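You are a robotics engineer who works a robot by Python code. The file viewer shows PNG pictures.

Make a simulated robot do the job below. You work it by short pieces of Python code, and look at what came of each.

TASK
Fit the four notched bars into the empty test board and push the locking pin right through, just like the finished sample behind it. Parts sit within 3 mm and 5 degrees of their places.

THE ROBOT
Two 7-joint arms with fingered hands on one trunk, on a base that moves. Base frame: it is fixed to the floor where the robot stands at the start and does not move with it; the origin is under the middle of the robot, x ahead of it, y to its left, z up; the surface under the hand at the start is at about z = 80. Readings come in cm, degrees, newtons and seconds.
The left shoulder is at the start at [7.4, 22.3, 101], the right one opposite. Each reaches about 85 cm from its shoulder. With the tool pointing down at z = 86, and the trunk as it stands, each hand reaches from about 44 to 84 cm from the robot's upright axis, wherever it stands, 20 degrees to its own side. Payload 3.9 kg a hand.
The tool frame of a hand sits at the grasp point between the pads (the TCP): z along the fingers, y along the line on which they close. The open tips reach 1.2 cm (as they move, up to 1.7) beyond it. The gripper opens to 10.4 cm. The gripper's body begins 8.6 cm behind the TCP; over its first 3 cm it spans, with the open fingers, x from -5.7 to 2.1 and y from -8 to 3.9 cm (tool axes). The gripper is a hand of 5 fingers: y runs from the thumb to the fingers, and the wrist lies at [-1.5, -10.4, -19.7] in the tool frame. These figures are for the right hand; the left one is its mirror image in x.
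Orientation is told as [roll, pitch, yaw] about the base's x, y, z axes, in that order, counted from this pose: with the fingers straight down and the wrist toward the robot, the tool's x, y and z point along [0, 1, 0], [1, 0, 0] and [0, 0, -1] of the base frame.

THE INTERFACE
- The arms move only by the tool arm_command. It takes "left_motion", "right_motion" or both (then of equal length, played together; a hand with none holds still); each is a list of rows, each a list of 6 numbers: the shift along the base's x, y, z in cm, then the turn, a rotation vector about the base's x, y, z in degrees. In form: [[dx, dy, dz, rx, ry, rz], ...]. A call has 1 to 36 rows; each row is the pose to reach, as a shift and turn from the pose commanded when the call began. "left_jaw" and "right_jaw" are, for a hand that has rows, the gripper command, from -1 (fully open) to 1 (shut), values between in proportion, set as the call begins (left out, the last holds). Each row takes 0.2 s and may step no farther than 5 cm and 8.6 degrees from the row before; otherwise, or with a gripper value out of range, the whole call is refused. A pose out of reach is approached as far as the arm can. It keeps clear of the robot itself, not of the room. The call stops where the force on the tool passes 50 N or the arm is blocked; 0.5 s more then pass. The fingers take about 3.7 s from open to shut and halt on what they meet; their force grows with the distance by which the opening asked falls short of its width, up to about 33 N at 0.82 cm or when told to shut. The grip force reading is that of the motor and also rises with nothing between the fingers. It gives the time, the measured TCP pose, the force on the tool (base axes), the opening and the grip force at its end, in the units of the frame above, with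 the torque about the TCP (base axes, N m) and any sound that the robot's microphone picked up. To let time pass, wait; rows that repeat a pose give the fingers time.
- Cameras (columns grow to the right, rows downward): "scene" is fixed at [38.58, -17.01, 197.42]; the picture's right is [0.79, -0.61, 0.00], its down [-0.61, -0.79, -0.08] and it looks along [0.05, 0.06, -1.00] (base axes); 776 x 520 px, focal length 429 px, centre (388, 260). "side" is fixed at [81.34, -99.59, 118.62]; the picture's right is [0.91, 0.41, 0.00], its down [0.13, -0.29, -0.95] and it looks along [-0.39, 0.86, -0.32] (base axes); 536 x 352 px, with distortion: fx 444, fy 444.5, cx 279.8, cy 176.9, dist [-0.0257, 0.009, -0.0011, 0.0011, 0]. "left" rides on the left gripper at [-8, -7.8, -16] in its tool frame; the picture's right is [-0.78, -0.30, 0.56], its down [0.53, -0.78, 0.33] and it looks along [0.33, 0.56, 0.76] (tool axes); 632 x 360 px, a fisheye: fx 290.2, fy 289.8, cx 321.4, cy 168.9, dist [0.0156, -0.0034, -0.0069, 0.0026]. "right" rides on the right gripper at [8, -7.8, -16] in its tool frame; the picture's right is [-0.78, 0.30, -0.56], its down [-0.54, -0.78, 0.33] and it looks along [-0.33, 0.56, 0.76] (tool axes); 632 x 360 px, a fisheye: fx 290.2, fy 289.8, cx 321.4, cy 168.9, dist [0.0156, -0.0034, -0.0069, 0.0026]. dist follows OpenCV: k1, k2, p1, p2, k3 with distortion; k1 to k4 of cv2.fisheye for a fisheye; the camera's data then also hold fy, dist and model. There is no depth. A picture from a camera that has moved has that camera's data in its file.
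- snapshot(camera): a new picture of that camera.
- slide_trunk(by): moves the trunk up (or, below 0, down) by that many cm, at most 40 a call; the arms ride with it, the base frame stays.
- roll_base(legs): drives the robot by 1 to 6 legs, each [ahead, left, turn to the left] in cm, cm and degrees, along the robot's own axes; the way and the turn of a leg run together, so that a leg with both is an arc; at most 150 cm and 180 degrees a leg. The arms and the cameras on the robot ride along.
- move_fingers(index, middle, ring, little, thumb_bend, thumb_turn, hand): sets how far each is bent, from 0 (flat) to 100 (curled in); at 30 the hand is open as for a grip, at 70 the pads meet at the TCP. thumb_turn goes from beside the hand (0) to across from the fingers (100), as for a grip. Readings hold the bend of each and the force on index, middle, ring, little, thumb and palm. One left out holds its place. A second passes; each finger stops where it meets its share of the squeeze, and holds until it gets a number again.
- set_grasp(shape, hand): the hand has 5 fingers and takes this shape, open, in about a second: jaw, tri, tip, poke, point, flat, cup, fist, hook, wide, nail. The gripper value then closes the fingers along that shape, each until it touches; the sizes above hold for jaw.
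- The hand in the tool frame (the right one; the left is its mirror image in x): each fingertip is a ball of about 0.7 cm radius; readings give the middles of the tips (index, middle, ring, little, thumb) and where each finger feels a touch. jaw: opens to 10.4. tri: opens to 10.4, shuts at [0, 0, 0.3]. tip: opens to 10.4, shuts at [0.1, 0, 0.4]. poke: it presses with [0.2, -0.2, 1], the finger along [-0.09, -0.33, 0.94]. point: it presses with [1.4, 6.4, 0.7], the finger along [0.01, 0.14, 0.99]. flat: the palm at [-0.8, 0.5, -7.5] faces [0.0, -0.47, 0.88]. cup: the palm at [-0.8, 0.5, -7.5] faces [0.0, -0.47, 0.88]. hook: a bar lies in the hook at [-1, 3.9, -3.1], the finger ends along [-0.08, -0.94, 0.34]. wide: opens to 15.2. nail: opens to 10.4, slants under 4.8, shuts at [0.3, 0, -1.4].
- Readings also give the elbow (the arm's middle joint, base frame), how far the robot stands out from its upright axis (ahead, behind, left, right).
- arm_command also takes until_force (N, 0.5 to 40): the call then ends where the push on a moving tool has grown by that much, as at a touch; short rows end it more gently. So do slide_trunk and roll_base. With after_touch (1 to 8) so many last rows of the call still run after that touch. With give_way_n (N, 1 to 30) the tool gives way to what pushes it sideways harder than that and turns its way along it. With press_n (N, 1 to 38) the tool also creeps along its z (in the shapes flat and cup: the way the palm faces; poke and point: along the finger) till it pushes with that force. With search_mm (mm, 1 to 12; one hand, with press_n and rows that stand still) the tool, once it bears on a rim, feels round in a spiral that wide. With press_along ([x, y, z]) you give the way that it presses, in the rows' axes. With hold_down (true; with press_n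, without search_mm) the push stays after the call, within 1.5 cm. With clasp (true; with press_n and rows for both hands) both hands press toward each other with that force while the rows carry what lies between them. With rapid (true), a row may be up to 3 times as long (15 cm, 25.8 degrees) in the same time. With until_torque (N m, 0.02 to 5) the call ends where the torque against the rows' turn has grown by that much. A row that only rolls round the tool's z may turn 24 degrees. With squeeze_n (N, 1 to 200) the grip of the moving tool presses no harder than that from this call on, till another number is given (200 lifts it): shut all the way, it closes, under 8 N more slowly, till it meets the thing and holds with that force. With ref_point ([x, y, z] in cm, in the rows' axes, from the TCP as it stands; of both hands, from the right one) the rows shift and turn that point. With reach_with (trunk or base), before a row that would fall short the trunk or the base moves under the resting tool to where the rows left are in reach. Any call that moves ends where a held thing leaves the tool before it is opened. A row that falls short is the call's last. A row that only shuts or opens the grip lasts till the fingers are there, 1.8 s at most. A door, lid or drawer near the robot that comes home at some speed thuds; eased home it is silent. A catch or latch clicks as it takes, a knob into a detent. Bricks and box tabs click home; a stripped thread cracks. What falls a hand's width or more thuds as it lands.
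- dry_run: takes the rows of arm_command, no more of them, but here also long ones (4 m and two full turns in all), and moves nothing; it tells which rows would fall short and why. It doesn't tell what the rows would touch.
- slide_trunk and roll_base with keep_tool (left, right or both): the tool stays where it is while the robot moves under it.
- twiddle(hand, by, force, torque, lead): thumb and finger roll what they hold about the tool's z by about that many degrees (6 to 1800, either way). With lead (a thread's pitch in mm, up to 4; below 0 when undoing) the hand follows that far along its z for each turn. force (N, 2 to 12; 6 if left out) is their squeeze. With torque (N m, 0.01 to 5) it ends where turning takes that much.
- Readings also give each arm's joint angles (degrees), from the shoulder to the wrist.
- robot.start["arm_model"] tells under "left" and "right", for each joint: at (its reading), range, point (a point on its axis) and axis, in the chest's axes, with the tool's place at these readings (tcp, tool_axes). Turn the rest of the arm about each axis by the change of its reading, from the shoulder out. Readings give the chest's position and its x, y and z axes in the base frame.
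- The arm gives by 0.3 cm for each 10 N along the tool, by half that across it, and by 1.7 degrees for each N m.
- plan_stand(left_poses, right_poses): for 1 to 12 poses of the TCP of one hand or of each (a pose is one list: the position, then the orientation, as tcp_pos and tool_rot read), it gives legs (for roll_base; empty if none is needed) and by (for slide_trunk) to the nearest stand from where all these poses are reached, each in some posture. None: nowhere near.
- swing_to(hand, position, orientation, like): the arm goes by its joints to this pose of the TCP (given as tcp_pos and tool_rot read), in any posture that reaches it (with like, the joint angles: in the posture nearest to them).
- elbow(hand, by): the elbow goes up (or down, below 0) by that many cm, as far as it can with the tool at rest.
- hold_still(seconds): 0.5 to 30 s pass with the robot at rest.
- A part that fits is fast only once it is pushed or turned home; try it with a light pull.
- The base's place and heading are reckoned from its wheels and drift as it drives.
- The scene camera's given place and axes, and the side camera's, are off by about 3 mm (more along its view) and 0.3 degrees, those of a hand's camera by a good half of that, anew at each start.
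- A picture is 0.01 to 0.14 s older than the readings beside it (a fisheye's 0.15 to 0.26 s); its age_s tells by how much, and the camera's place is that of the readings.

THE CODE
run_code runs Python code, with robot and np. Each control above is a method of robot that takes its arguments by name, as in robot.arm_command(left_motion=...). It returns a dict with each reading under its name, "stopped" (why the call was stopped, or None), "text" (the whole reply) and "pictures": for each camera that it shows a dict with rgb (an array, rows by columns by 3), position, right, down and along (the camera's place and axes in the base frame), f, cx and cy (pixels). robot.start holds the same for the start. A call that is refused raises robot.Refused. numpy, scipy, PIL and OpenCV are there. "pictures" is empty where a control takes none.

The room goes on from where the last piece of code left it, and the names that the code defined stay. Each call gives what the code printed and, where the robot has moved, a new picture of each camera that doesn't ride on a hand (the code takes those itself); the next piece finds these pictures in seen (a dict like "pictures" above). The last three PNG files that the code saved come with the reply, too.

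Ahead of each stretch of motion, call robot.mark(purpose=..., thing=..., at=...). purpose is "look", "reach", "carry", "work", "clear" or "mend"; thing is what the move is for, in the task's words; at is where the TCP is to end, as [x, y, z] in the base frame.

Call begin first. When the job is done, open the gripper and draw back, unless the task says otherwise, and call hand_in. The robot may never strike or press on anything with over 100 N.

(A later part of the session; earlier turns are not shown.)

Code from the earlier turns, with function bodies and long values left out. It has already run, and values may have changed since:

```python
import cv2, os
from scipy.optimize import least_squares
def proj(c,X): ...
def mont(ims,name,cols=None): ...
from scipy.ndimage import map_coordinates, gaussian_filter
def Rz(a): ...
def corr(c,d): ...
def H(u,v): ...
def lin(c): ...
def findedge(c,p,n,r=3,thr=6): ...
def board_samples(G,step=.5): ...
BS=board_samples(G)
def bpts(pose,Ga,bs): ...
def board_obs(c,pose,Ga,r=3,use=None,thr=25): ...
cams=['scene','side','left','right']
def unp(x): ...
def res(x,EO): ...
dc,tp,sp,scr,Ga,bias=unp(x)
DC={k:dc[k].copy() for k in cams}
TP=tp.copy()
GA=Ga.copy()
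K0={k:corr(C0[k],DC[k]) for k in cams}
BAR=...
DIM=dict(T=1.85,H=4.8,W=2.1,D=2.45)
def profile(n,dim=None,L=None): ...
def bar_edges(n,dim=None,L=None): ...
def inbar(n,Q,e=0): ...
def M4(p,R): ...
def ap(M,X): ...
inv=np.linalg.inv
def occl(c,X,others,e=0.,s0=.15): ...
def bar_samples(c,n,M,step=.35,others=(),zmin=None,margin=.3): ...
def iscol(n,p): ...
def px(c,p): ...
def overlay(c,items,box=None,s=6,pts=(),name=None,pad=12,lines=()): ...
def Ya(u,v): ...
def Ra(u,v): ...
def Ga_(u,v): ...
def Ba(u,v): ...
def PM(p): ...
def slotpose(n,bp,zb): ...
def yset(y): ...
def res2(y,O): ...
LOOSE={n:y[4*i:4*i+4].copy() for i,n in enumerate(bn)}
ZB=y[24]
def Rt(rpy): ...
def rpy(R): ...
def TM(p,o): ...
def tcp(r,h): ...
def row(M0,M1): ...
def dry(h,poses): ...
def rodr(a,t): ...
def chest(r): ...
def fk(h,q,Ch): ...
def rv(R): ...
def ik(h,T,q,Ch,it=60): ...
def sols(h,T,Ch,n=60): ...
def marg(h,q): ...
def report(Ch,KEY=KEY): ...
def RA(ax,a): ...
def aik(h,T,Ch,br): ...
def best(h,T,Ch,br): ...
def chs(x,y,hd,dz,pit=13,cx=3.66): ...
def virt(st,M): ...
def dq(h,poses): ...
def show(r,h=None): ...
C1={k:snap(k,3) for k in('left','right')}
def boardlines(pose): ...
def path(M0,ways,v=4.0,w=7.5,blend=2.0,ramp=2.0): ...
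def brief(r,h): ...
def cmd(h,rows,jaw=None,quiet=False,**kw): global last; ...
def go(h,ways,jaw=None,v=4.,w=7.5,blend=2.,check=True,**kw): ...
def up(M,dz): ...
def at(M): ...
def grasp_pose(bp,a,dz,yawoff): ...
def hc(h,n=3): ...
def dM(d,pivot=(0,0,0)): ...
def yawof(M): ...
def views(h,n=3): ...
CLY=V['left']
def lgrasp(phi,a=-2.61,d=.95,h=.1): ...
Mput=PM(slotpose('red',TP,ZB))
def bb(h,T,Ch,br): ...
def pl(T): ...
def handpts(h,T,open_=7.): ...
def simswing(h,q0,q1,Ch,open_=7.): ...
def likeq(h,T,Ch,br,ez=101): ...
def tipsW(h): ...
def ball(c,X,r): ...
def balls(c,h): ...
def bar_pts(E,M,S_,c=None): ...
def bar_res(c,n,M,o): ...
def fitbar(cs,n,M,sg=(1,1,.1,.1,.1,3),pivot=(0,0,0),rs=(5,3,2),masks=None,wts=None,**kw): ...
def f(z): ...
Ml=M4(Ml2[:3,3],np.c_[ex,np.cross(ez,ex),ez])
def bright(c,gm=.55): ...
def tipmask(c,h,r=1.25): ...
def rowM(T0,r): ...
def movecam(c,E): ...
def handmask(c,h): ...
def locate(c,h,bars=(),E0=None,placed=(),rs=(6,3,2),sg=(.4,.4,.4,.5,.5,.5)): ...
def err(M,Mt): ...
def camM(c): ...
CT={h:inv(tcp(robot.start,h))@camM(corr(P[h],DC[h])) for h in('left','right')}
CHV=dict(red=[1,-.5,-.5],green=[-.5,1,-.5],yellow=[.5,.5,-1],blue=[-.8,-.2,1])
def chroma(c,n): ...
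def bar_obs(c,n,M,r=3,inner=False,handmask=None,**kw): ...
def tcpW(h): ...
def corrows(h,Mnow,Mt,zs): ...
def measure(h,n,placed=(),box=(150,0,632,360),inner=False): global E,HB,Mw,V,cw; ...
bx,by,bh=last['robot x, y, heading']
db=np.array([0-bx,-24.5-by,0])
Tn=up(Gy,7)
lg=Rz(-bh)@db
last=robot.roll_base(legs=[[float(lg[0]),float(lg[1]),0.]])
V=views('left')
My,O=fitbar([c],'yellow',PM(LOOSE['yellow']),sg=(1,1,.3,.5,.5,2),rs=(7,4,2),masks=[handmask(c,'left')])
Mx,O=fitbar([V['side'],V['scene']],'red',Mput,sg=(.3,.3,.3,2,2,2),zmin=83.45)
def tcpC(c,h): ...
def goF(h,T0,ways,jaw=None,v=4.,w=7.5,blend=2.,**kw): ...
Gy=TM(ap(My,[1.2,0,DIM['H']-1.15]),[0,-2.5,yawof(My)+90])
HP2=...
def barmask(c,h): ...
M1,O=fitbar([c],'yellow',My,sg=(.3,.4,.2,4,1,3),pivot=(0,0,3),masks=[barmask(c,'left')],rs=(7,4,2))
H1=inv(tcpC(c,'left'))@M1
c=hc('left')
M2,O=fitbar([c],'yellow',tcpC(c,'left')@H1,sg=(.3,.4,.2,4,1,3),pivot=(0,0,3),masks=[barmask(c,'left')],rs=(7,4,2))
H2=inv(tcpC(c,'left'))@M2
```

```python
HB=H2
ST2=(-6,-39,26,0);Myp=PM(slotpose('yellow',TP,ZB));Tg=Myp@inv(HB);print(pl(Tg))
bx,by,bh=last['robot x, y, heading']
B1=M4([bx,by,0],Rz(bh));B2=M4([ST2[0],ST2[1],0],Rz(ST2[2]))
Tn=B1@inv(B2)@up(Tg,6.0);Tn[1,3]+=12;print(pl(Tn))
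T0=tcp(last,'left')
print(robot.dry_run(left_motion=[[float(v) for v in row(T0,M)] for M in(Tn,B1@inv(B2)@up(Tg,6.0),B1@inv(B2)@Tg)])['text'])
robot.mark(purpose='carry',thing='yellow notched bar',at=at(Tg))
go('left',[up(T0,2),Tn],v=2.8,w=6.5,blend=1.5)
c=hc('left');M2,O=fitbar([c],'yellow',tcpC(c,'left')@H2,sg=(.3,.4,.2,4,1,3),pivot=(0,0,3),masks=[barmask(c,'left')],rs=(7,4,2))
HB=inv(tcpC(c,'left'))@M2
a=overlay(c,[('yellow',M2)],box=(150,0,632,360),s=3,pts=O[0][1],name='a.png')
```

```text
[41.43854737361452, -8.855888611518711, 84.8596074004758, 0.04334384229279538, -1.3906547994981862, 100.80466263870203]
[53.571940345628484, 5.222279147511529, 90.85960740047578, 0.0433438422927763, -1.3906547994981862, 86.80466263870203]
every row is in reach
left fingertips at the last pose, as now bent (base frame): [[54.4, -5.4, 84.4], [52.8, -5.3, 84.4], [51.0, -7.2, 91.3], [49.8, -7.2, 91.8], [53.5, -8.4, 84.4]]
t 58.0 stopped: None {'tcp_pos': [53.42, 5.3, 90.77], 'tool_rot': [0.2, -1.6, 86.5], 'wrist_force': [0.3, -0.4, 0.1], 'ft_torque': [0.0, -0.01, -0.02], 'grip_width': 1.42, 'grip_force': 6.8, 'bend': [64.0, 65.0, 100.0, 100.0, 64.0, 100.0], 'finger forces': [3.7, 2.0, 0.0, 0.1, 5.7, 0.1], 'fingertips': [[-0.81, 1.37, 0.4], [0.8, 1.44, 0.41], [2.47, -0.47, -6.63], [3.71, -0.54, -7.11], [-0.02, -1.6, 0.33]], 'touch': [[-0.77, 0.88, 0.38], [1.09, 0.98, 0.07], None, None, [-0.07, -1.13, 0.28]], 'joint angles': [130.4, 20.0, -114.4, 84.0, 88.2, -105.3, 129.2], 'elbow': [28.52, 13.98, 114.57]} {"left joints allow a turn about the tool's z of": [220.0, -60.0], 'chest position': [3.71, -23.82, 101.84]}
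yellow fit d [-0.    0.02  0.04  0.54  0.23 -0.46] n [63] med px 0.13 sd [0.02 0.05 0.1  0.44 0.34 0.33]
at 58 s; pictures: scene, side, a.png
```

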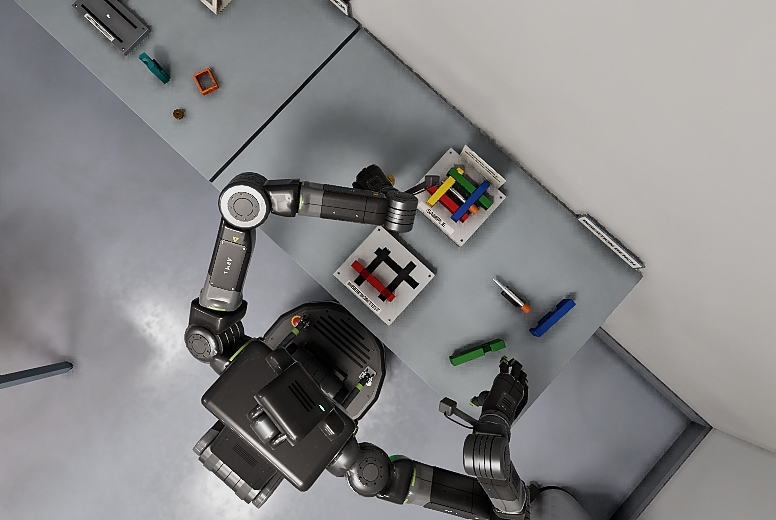

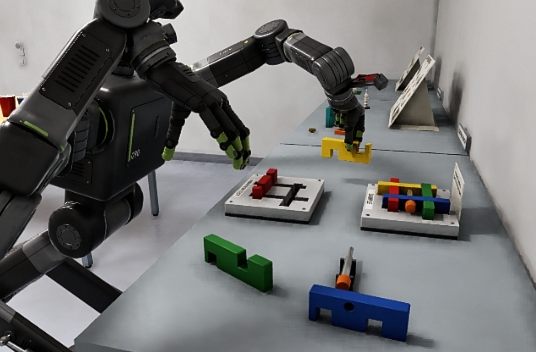

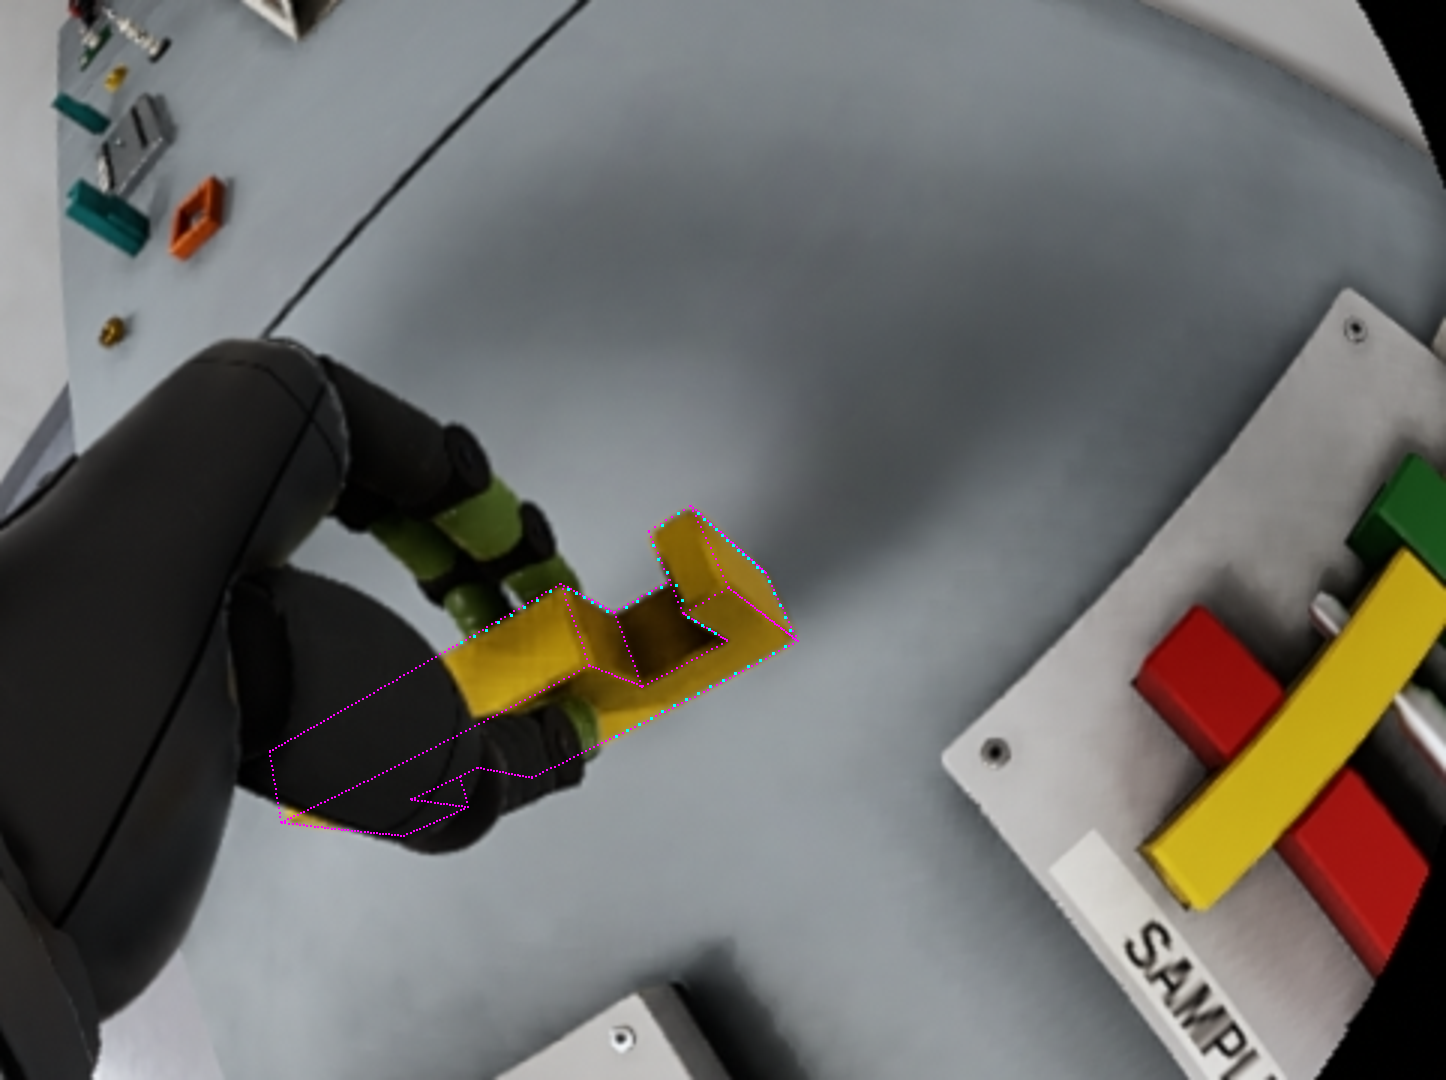

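```python
def leg(st):
    bx,by,bh=last['robot x, y, heading'];th=st[2]-bh;d=Rz(-(bh+th/2))@[st[0]-bx,st[1]-by,0];k=1/np.sinc(th/360)
    return [float(d[0]*k),float(d[1]*k),float(th)]
last=robot.roll_base(legs=[leg(ST2)]);brief(last,'left');print(last['robot x, y, heading'])
assert last['stopped'] is None
V=views('left');c=V['left'];PLACED=[('red',Mput)]
cw,E,q=locate(c,'left',[('yellow',tcpC(c,'left')@HB)],None,[],rs=(9,6,3,2),sg=(.6,.6,.3,.3,.3,.6))
Mw,O=fitbar([cw,V['side'],V['scene']],'yellow',tcpW('left')@HB,sg=(.3,.3,.3,3,2,2),pivot=(0,0,3),masks=[barmask(c,'left'),None,None])
overlay(cw,[('yellow',Mw)]+PLACED,box=(150,0,632,360),s=3,pts=np.r_[q,O[0][1]],lines=[boardlines(TP)],name='a.png')
mont([overlay(V[k],[('yellow',Mw)],s=800,pad=14,pts=o[1]) for k,o in zip(('side','scene'),O[1:])],'b.png')
```

```text
t 60.1 stopped: None {'tcp_pos': [38.55, 3.07, 90.74], 'tool_rot': [0.4, -1.5, 100.5], 'wrist_force': [-0.4, 0.1, -1.1], 'ft_torque': [0.02, -0.02, -0.01], 'grip_width': 1.42, 'grip_force': 7.2, 'bend': [64.0, 65.0, 100.0, 100.0, 64.0, 100.0], 'finger forces': [3.7, 2.1, 0.0, 0.0, 5.7, 0.1], 'fingertips': [[-0.81, 1.37, 0.4], [0.8, 1.44, 0.41], [2.47, -0.47, -6.63], [3.71, -0.54, -7.11], [-0.02, -1.6, 0.33]], 'touch': [[-0.84, 0.89, 0.42], [1.07, 1.06, 0.14], None, None, [-0.05, -1.05, 0.29]], 'joint angles': [130.3, 20.1, -114.4, 84.0, 88.1, -105.2, 129.1], 'elbow': [11.87, 5.52, 114.74]} {'chest position': [-2.75, -37.19, 101.8]}
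[-6.18, -38.77, 25.5]
locate: tcp shift [-0.33 -0.25  0.3 ] rot [-0.06 -0.21  0.21] n 78 [] med 0.07 sd [0.06 0.05 0.08 0.31 0.43 0.12]
yellow fit d [-0.05  0.13 -0.28 -1.04  0.03  0.2 ] n [63, 132, 36] med px 0.22 sd [0.01 0.02 0.02 0.31 0.25 0.3 ]
at 60 s; pictures: scene, side, a.png, b.png
```

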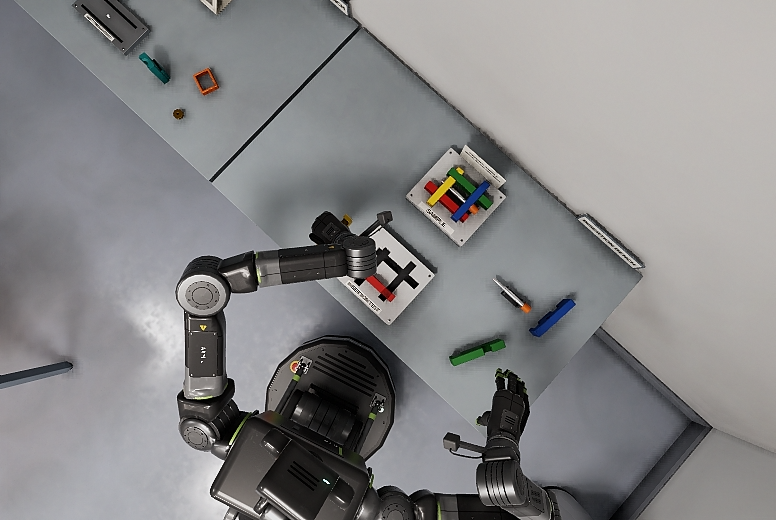

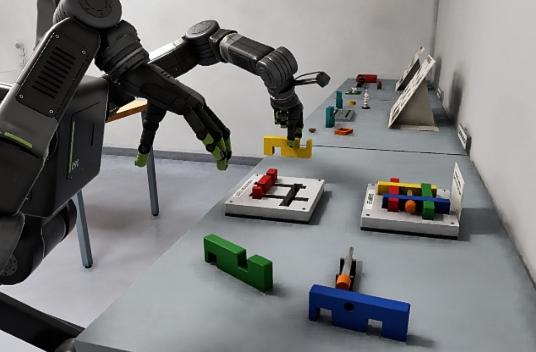

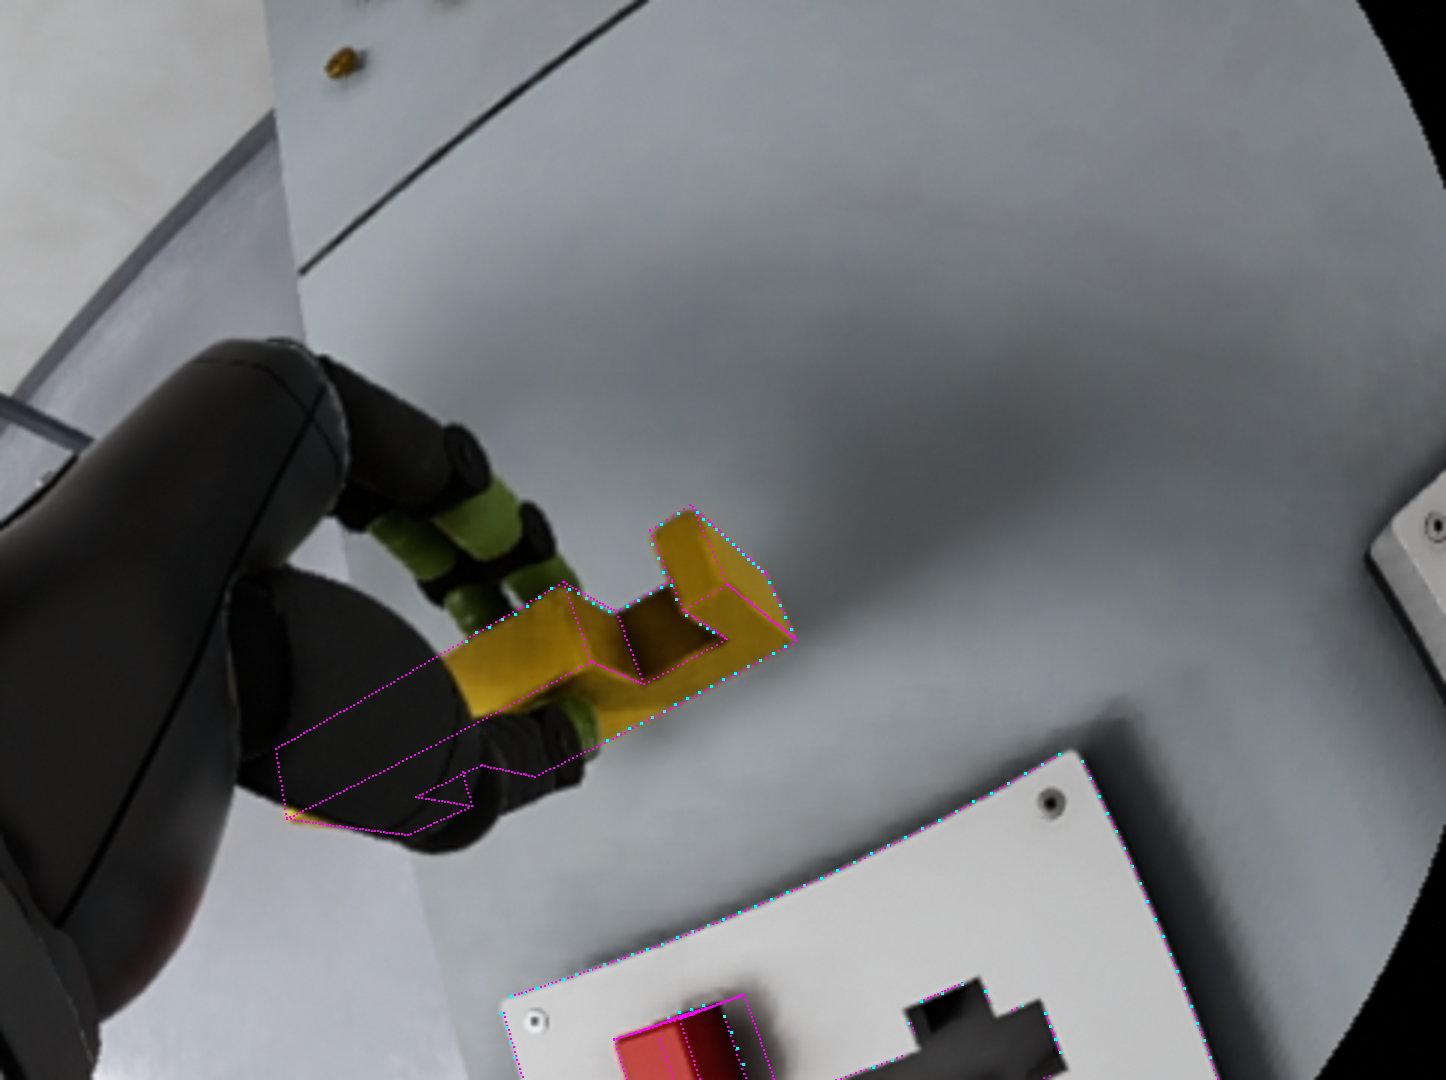

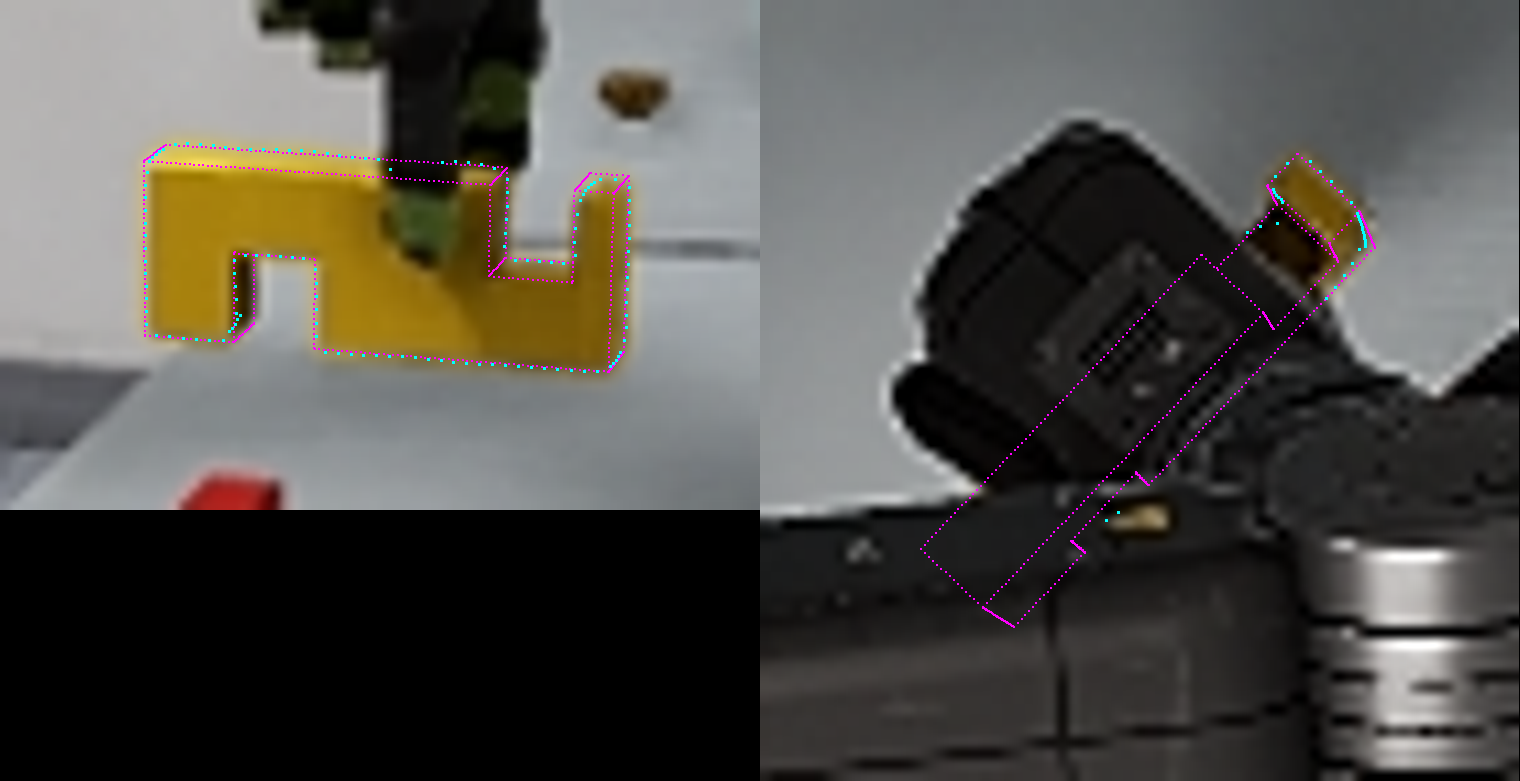

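```python
RB=[.1]
def bptsc(c,Ga,bs,rb):
    X,T,N=bpts(TP,Ga,bs);m=np.cross(T,c['position']-X);m/=np.linalg.norm(m,axis=1)[:,None];s=N+[0,0,1.];m*=np.sign((m*s).sum(1))[:,None]
    return X+(bs[:,0:1]==4)*rb*(m-s)
imgs=[('left',CLY),('left',corr(C1['left'],DC['left'])),('left',K0['left']),('right',K0['right']),('right',corr(C1['right'],DC['right'])),('scene',K0['scene']),('side',K0['side'])]
for _,k in imgs: lin(k)
z=np.r_[np.zeros(30),GA.ravel(),.1,[bias[k] for k in cams]];z0=z.copy()
def un(z): return [movecam(k,dM(z[6*i:6*i+6],TP[:3])) if i<5 else k for i,(_,k) in enumerate(imgs)],z[30:50].reshape(5,4),z[50],dict(zip(cams,z[51:55]))
for r in(4,2,2):
    cs,Ga,rb,bi=un(z);EO=[board_obs(k,TP,Ga,min(r,1.5) if n=='side' else r) for (n,_),k in zip(imgs,cs)]
    def f(z):
        cs,Ga,rb,bi=un(z)
        return np.concatenate([(z-z0)/.3]+[(((proj(k,bptsc(k,Ga,BS[idx],rb))-q)*nn).sum(1)+bi[n]*np.where(BS[idx,0]==4,-.5,1))/.2 for (n,_),k,(idx,q,nn) in zip(imgs,cs,EO)])
    s=least_squares(f,z,loss='cauchy');z=s.x
cs,Ga,rb,bi=un(z);np.set_printoptions(precision=3)
print(z[:30].reshape(5,6),Ga,Ga-GA,rb,bi,np.median(abs(s.fun))*.2,Ga[:,1]-Ga[:,0],Ga[:,3]-Ga[:,2],sep='\n');np.set_printoptions(precision=2)
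```

```text
[[ 0.034 -0.059 -0.007  0.192  0.22   0.143]
 [-0.096  0.205  0.061 -0.092 -0.029  0.247]
 [ 0.002  0.002 -0.005 -0.001 -0.165 -0.006]
 [-0.     0.    -0.005  0.01  -0.062 -0.026]
 [-0.096  0.21  -0.116  0.028 -0.092  0.212]]
[[ -4.289  -2.167  -6.247   7.978]
 [  2.481   4.581  -8.634   6.005]
 [ -6.87    5.768   2.693   4.804]
 [ -5.485   7.752  -4.852  -2.741]
 [ -9.163   9.105 -10.146  10.094]]
[[-0.025  0.031 -0.035  0.039]
 [-0.032  0.027 -0.034  0.032]
 [-0.02   0.026 -0.032  0.032]
 [-0.026  0.03  -0.032  0.029]
 [-0.02  -0.     0.01  -0.005]]
0.04554904195878523
{'scene': np.float64(-0.24434381445978196), 'side': np.float64(-0.11580359626465839), 'left': np.float64(-0.2828120361078229), 'right': np.float64(-0.5225512503460455)}
0.05826434844702005
[ 2.122  2.101 12.639 13.237 18.267]
[14.225 14.639  2.112  2.111 20.24 ]
at 60 s; pictures: none, as the robot has not moved
```

```python
def findedge(c,p,n,r=3,thr=6):
    h,w=c['rgb'].shape[:2]
    if not(r+2<p[0]<w-r-2 and r+2<p[1]<h-r-2): return None
    if c.get('model')=='fisheye' and np.hypot(p[0]-316,p[1]-168)>308: return None
    s=np.arange(-r-2.5,r+2.51,.25);t=np.array([-n[1],n[0]]); im=lin(c)
    pr=0
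    for o in(-1,0,1):
        q=p[None]+s[:,None]*n[None]+o*t[None]-.5
        pr=pr+np.stack([map_coordinates(im[...,k],[q[:,1],q[:,0]],order=1,mode='nearest') for k in range(3)],1)/3
    g=np.zeros(len(s)); g[2:-2]=np.linalg.norm(pr[4:]-pr[:-4],axis=1)
    m=np.abs(s)<=r; i=np.argmax(g*m*np.exp(-s**2/(2*(1.2*r)**2)))
    if g[i]<thr: return None
    if not c.get('_isch'):
        pl_=(pr/255)**2.2;g[2:-2]=np.linalg.norm(pl_[4:]-pl_[:-4],axis=1)
    while 0<i<len(s)-1 and (g[i+1]>g[i] or g[i-1]>g[i]): i+= 1 if g[i+1]>g[i-1] else -1
    if abs(s[i])>r or g[i]<=0: return None
    a=i;b=i
    while a>0 and g[a-1]>.5*g[i] : a-=1
    while b<len(s)-1 and g[b+1]>.5*g[i]: b+=1
    w_=g[a:b+1]-.5*g[i]; return (w_*s[a:b+1]).sum()/w_.sum()
def chroma(c,n):
    k='_ch'+n
    if k not in c:
        ch=lin(c)@np.array(CHV[n]);c[k]=np.stack([ch,0*ch,0*ch],-1)
    c2=dict(c);c2['_lin']=c[k];c2['_isch']=True;return c2
z0[51:]=0
for r in(2,2):
    cs,Ga,rb,bi=un(z);EO=[board_obs(k,TP,Ga,min(r,1.5) if n=='side' else r) for (n,_),k in zip(imgs,cs)]
    s=least_squares(f,z,loss='cauchy');z=s.x
cs,Ga,rb,bi=un(z);print(Ga,rb,bi,np.median(abs(s.fun))*.2,Ga[:,1]-Ga[:,0],Ga[:,3]-Ga[:,2],sep='\n')
GA=Ga.copy();GA[4]+=np.array([1,-1,1,-1])*rb*.4;bias=bi;CIM=cs
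# bar dimensions again, from the lying red bar with the camera tied to the board
Mly=M4([33.4,11.4,81.35],Ml[:3,:3]);Mly,O=fitbar([cs[0]],'red',Mly,sg=(1,.05,1,.1,3,.1));keep=dict(DIM);kL=BAR['red']['L']
def f2(w):
    DIM.update(zip('THWD',w[3:7]));BAR['red']['L']=w[7]
    return bar_res(cs[0],'red',M4([Mly[0,3],Mly[1,3],80.38+w[3]/2],Mly[:3,:3])@dM([w[0],0,w[1],0,w[2],0]),O[0])/.2
s=least_squares(f2,[0,0,0,1.94,4.66,2.17,2.39,kL],loss='cauchy');print(s.x,np.median(abs(s.fun))*.2);DIM.update(keep);BAR['red']['L']=kL
cw,E,q=locate(c,'left',[('yellow',tcpW('left')@HB)]+PLACED,E,[],rs=(3,2))
Mx,O=fitbar([cw],'yellow',Mw,sg=(.3,.3,.3,3,2,2),pivot=(0,0,3),masks=[barmask(c,'left')])
Mx,O=fitbar([cw,V['side'],V['scene']],'yellow',Mw,sg=(.3,.3,.3,3,2,2),pivot=(0,0,3),masks=[barmask(c,'left'),None,None])
```

```text
[[ -4.29  -2.16  -6.26   8.  ]
 [  2.47   4.59  -8.65   6.02]
 [ -6.88   5.77   2.69   4.81]
 [ -5.49   7.75  -4.86  -2.73]
 [ -9.14   9.08 -10.14  10.08]]
-0.01599618256280092
{'scene': np.float64(-0.05676452727606022), 'side': np.float64(0.12764532520403762), 'left': np.float64(0.0641866666691349), 'right': np.float64(-0.012592906460544114)}
0.06029476715911158
[ 2.13  2.12 12.65 13.25 18.22]
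[14.25 14.66  2.13  2.13 20.22]
red fit d [ 0.19  0.32 -0.09 -0.   -0.18 -0.81] n [135] med px 0.20 sd [0.05 0.07 0.02 0.1  0.15 0.31]
[-0.14  0.1   0.02  1.88  4.62  2.13  2.26 13.9 ] 0.18408846073763196
locate: tcp shift [-0.32 -0.23  0.22] rot [-0.07 -0.21  0.2 ] n 70 [] med 0.06 sd [0.05 0.06 0.09 0.48 0.31 0.11]
yellow fit d [ 0.1  -0.21  0.34  0.79 -0.57 -0.05] n [64] med px 0.28 sd [0.04 0.09 0.17 0.58 0.45 0.33]
yellow fit d [ 0.04 -0.05  0.01 -0.19  0.41  0.58] n [63, 132, 36] med px 0.18 sd [0.01 0.03 0.02 0.36 0.25 0.37]
at 60 s; pictures: none, as the robot has not moved
```

```python
GA=Ga.copy()
for n,L_ in dict(red=14.05,yellow=12.45,green=14.46,blue=13.05).items(): BAR[n]['L']=L_
DIM.update(T=1.93,H=4.65,W=2.14,D=2.36,R=.1)
Mx,O=fitbar([cw],'yellow',Mw,sg=(.3,.3,.3,3,2,2),pivot=(0,0,3),masks=[barmask(c,'left')])
Mw,O=fitbar([cw,V['side'],V['scene']],'yellow',Mw,sg=(.3,.3,.3,3,2,2),pivot=(0,0,3),masks=[barmask(c,'left'),None,None])
HB=inv(tcpW('left'))@Mw;print(HB)
Myp=PM(slotpose('yellow',TP,ZB));Mput=PM(slotpose('red',TP,ZB));PLACED=[('red',Mput)];Tg=Myp@inv(HB)
robot.mark(purpose='carry',thing='yellow notched bar',at=at(Tg))
goF('left',tcpW('left'),[up(Tg,5.15)],v=2.5)
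def measure(h,n,placed=(),box=(150,0,632,360),inner=False,rs=(4,3,2)):
    global V,E,Mw,HB,cw,Mx
    V=views(h);c=V[h];Mh=E@camM(c)@inv(CT[h])@HB
    cw,E,q=locate(c,h,[(n,Mh)]+list(placed),E,[]);Mt=PM(slotpose(n,TP,ZB));hm=barmask(c,h)
    kw=dict(sg=(.3,.3,.3,3,2,2),pivot=(0,0,3.2),others=placed,zmin=83.45,rs=rs)
    print('  predicted',err(tcpW(h)@HB,Mt))
    Mx,_=fitbar([cw],n,tcpW(h)@HB,masks=[hm],inner=inner,**kw);print('  hand only',err(Mx,Mt))
    Mw,O=fitbar([cw,V['side'],V['scene']],n,Mx,masks=[hm,None,None],wts=[1,.8,.6],inner=False,**kw)
    HBn=inv(tcpW(h))@Mw;print('  in-hand change',err(HBn,HB));HB=HBn
    print('BAR vs slot (along, across, up, roll, pitch, yaw)',err(Mw,Mt))
    if h=='right': box=(642-box[2],0,642-box[0],360)
    overlay(cw,[(n,Mw)]+list(placed),box=box,s=3,pts=np.r_[q,O[0][1]],lines=[boardlines(TP)],name='a.png')
    mont([overlay(V[k],[(n,Mw)]+list(placed),s=800,pad=8,pts=o[1]) for k,o in zip(('side','scene'),O[1:])],'b.png')
measure('left','yellow',PLACED)
```

```text
yellow fit d [ 0.05 -0.16  0.24  0.06 -0.06  0.3 ] n [63] med px 0.23 sd [0.03 0.07 0.13 0.48 0.36 0.32]
yellow fit d [-0.   -0.02 -0.   -0.47  0.26  0.16] n [64, 133, 38] med px 0.27 sd [0.01 0.02 0.02 0.32 0.25 0.33]
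[[-1.   -0.02 -0.01  1.32]
 [-0.02  1.    0.04 -0.33]
 [ 0.01  0.04 -1.    3.82]
 [ 0.    0.    0.    1.  ]]
t 61.8 stopped: None {'tcp_pos': [41.79, -8.93, 89.84], 'tool_rot': [-0.3, -2.5, 100.7], 'wrist_force': [-0.6, 0.1, -0.7], 'ft_torque': [0.01, 0.01, -0.02], 'grip_width': 1.42, 'grip_force': 7.3, 'bend': [64.0, 65.0, 100.0, 100.0, 64.0, 100.0], 'finger forces': [3.8, 2.1, 0.0, 0.0, 5.7, 0.0], 'fingertips': [[-0.81, 1.37, 0.4], [0.8, 1.44, 0.41], [2.47, -0.47, -6.63], [3.71, -0.54, -7.11], [-0.02, -1.6, 0.33]], 'touch': [[-0.84, 0.97, 0.46], [1.11, 1.04, 0.12], None, None, [0.0, -1.08, 0.36]], 'joint angles': [128.9, 2.6, -112.7, 76.1, 95.2, -107.7, 138.6], 'elbow': [17.57, -3.05, 114.98]} {"left joints allow a turn about the tool's z of": [230.0, -60.0], 'chest position': [-2.63, -37.34, 101.91]}
locate: tcp shift [-0.35  0.31  0.13] rot [-0.14  0.05  0.21] n 136 [] med 0.07 sd [0.03 0.02 0.02 0.2  0.23 0.07]
  predicted [ 0.01  0.38  5.07  0.18  0.33 -0.03]
yellow fit d [ 0.06 -0.14  0.26  1.63  0.45  0.06] n [62] med px 0.27 sd [0.03 0.08 0.15 0.55 0.43 0.34]
  hand only [0.05 0.33 5.33 1.81 0.78 0.03]
yellow fit d [-0.06  0.11 -0.25 -0.82 -0.29  0.09] n [62, 132, 33] med px 0.16 sd [0.01 0.03 0.03 0.34 0.23 0.31]
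  in-hand change [-0.01  0.02  0.02  0.81  0.16  0.15]
BAR vs slot (along, across, up, roll, pitch, yaw) [0.   0.41 5.09 0.99 0.5  0.12]
at 62 s; pictures: scene, side, a.png, b.png
```

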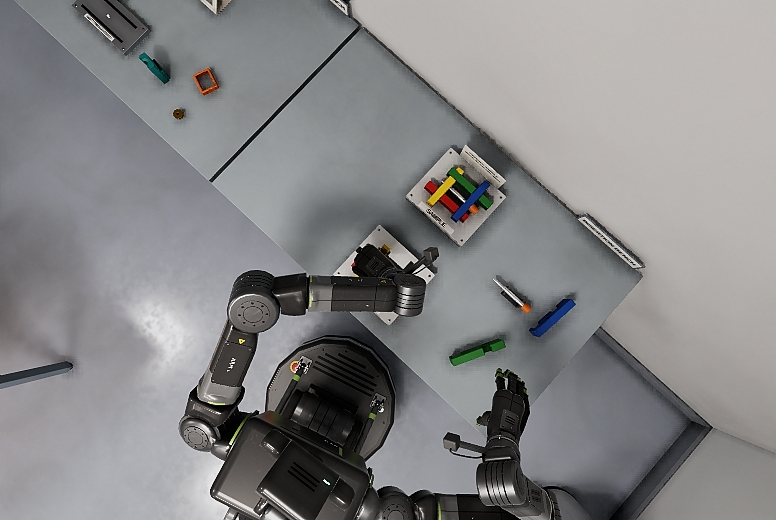

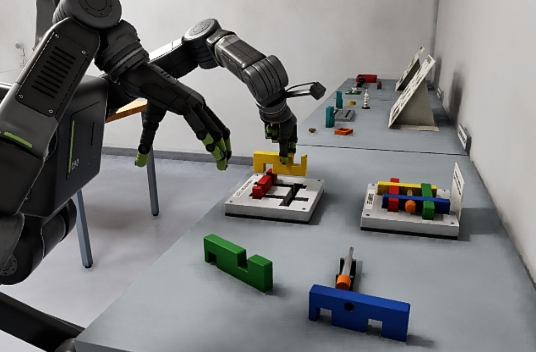

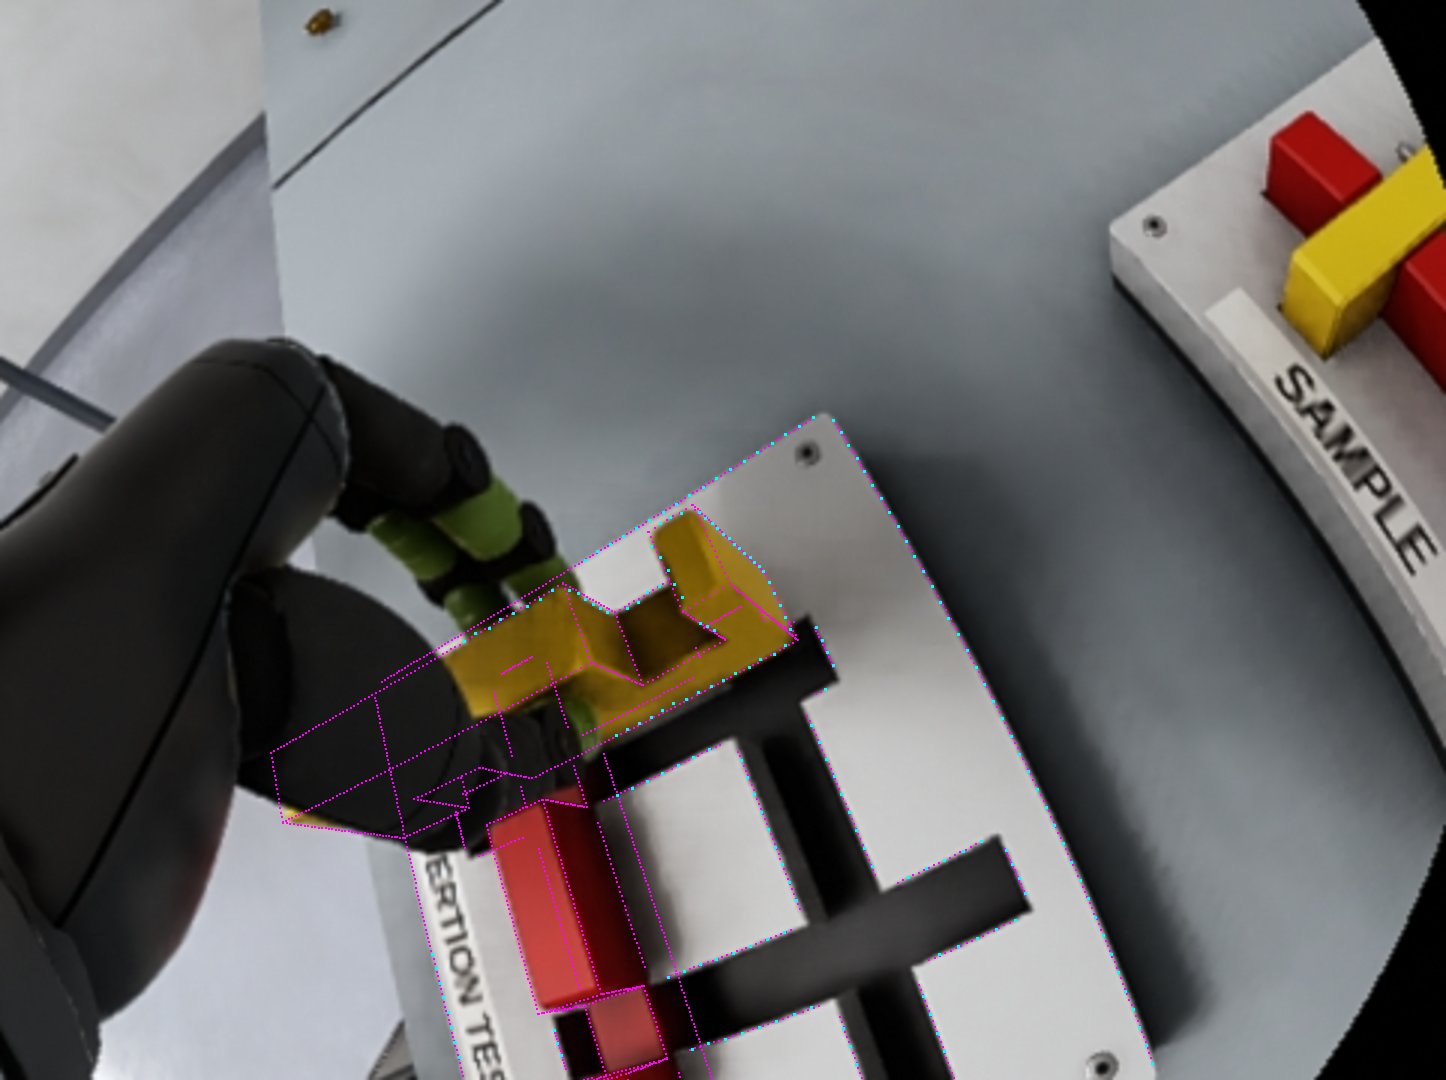

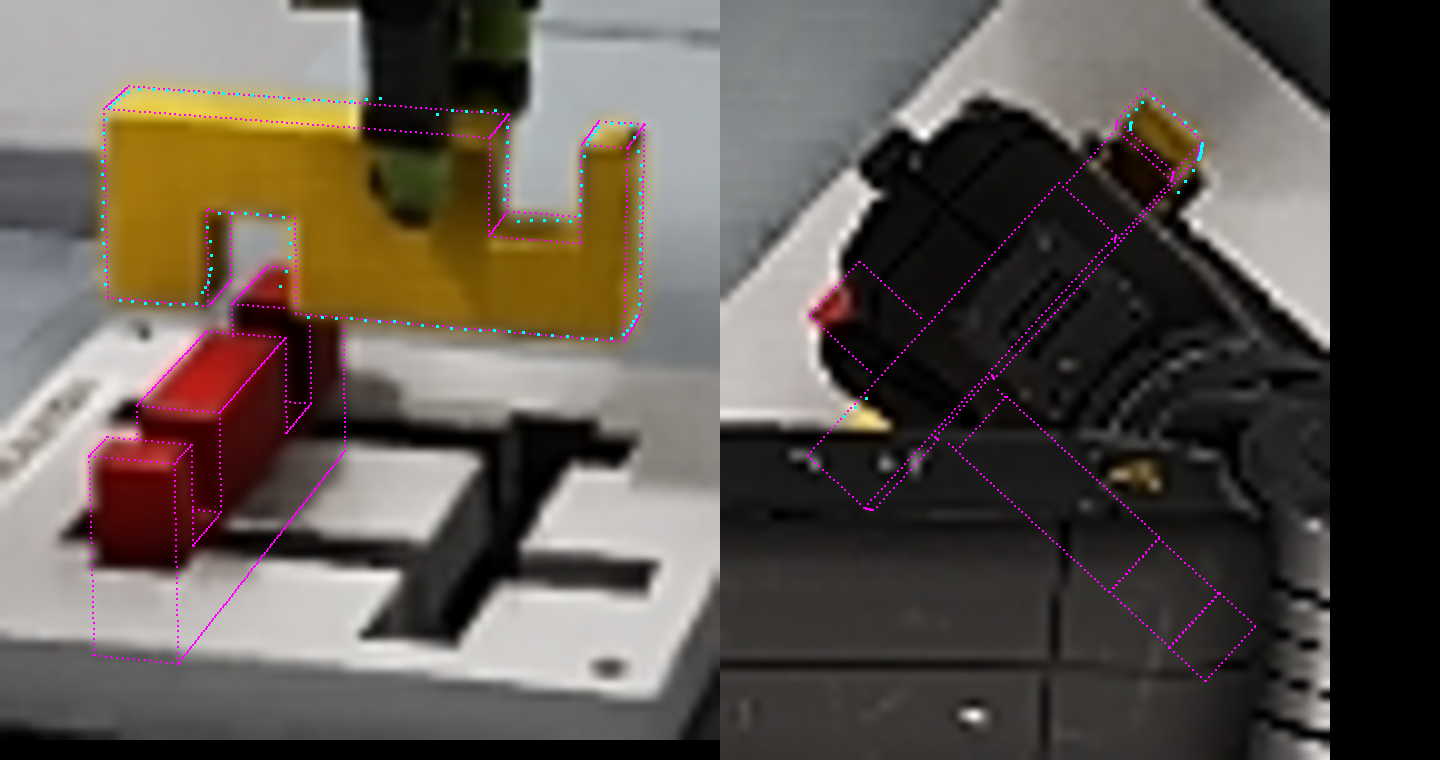

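```python
rows=corrows('left',Mw,Myp,[5.05,5.0,4.85,4.6,4.3,3.9,3.5,3.1,2.75,2.45])
cmd('left',rows,until_force=2.5)
measure('left','yellow',PLACED)
```

```text
t 64.3 stopped: None {'tcp_pos': [41.78, -9.41, 87.3], 'tool_rot': [-1.1, -1.6, 100.8], 'wrist_force': [-0.6, 0.3, 0.1], 'ft_torque': [-0.03, -0.01, 0.01], 'grip_width': 1.42, 'grip_force': 6.9, 'bend': [64.0, 65.0, 100.0, 100.0, 64.0, 100.0], 'finger forces': [3.7, 2.1, 0.0, 0.0, 5.6, 0.1], 'fingertips': [[-0.81, 1.37, 0.4], [0.8, 1.44, 0.41], [2.47, -0.47, -6.63], [3.71, -0.54, -7.11], [-0.02, -1.6, 0.33]], 'touch': [[-0.71, 0.84, 0.33], [1.1, 0.97, 0.1], None, None, [-0.03, -1.07, 0.33]], 'joint angles': [127.6, 2.6, -114.2, 78.1, 95.2, -104.6, 141.5], 'elbow': [18.29, -2.89, 113.76]} {"left joints allow a turn about the tool's z of": [250.0, -60.0], 'chest position': [-2.65, -37.34, 101.7]}
locate: tcp shift [-0.25  0.14  0.2 ] rot [-0.04  0.01  0.16] n 126 [] med 0.10 sd [0.02 0.02 0.02 0.18 0.22 0.07]
  predicted [ 0.1  -0.18  2.55  0.08 -0.28  0.13]
yellow fit d [ 0.01 -0.04  0.1  -0.2   0.41  0.43] n [62] med px 0.25 sd [0.03 0.08 0.14 0.56 0.41 0.35]
  hand only [ 0.08 -0.23  2.64 -0.12  0.14  0.56]
yellow fit d [-0.03  0.07 -0.12 -0.39 -0.09 -0.08] n [64, 107, 36] med px 0.17 sd [0.01 0.03 0.03 0.34 0.24 0.32]
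  in-hand change [-0.04 -0.01 -0.03 -0.6   0.33  0.35]
BAR vs slot (along, across, up, roll, pitch, yaw) [ 0.06 -0.18  2.52 -0.52  0.05  0.48]
at 64 s; pictures: scene, side, a.png, b.png
```

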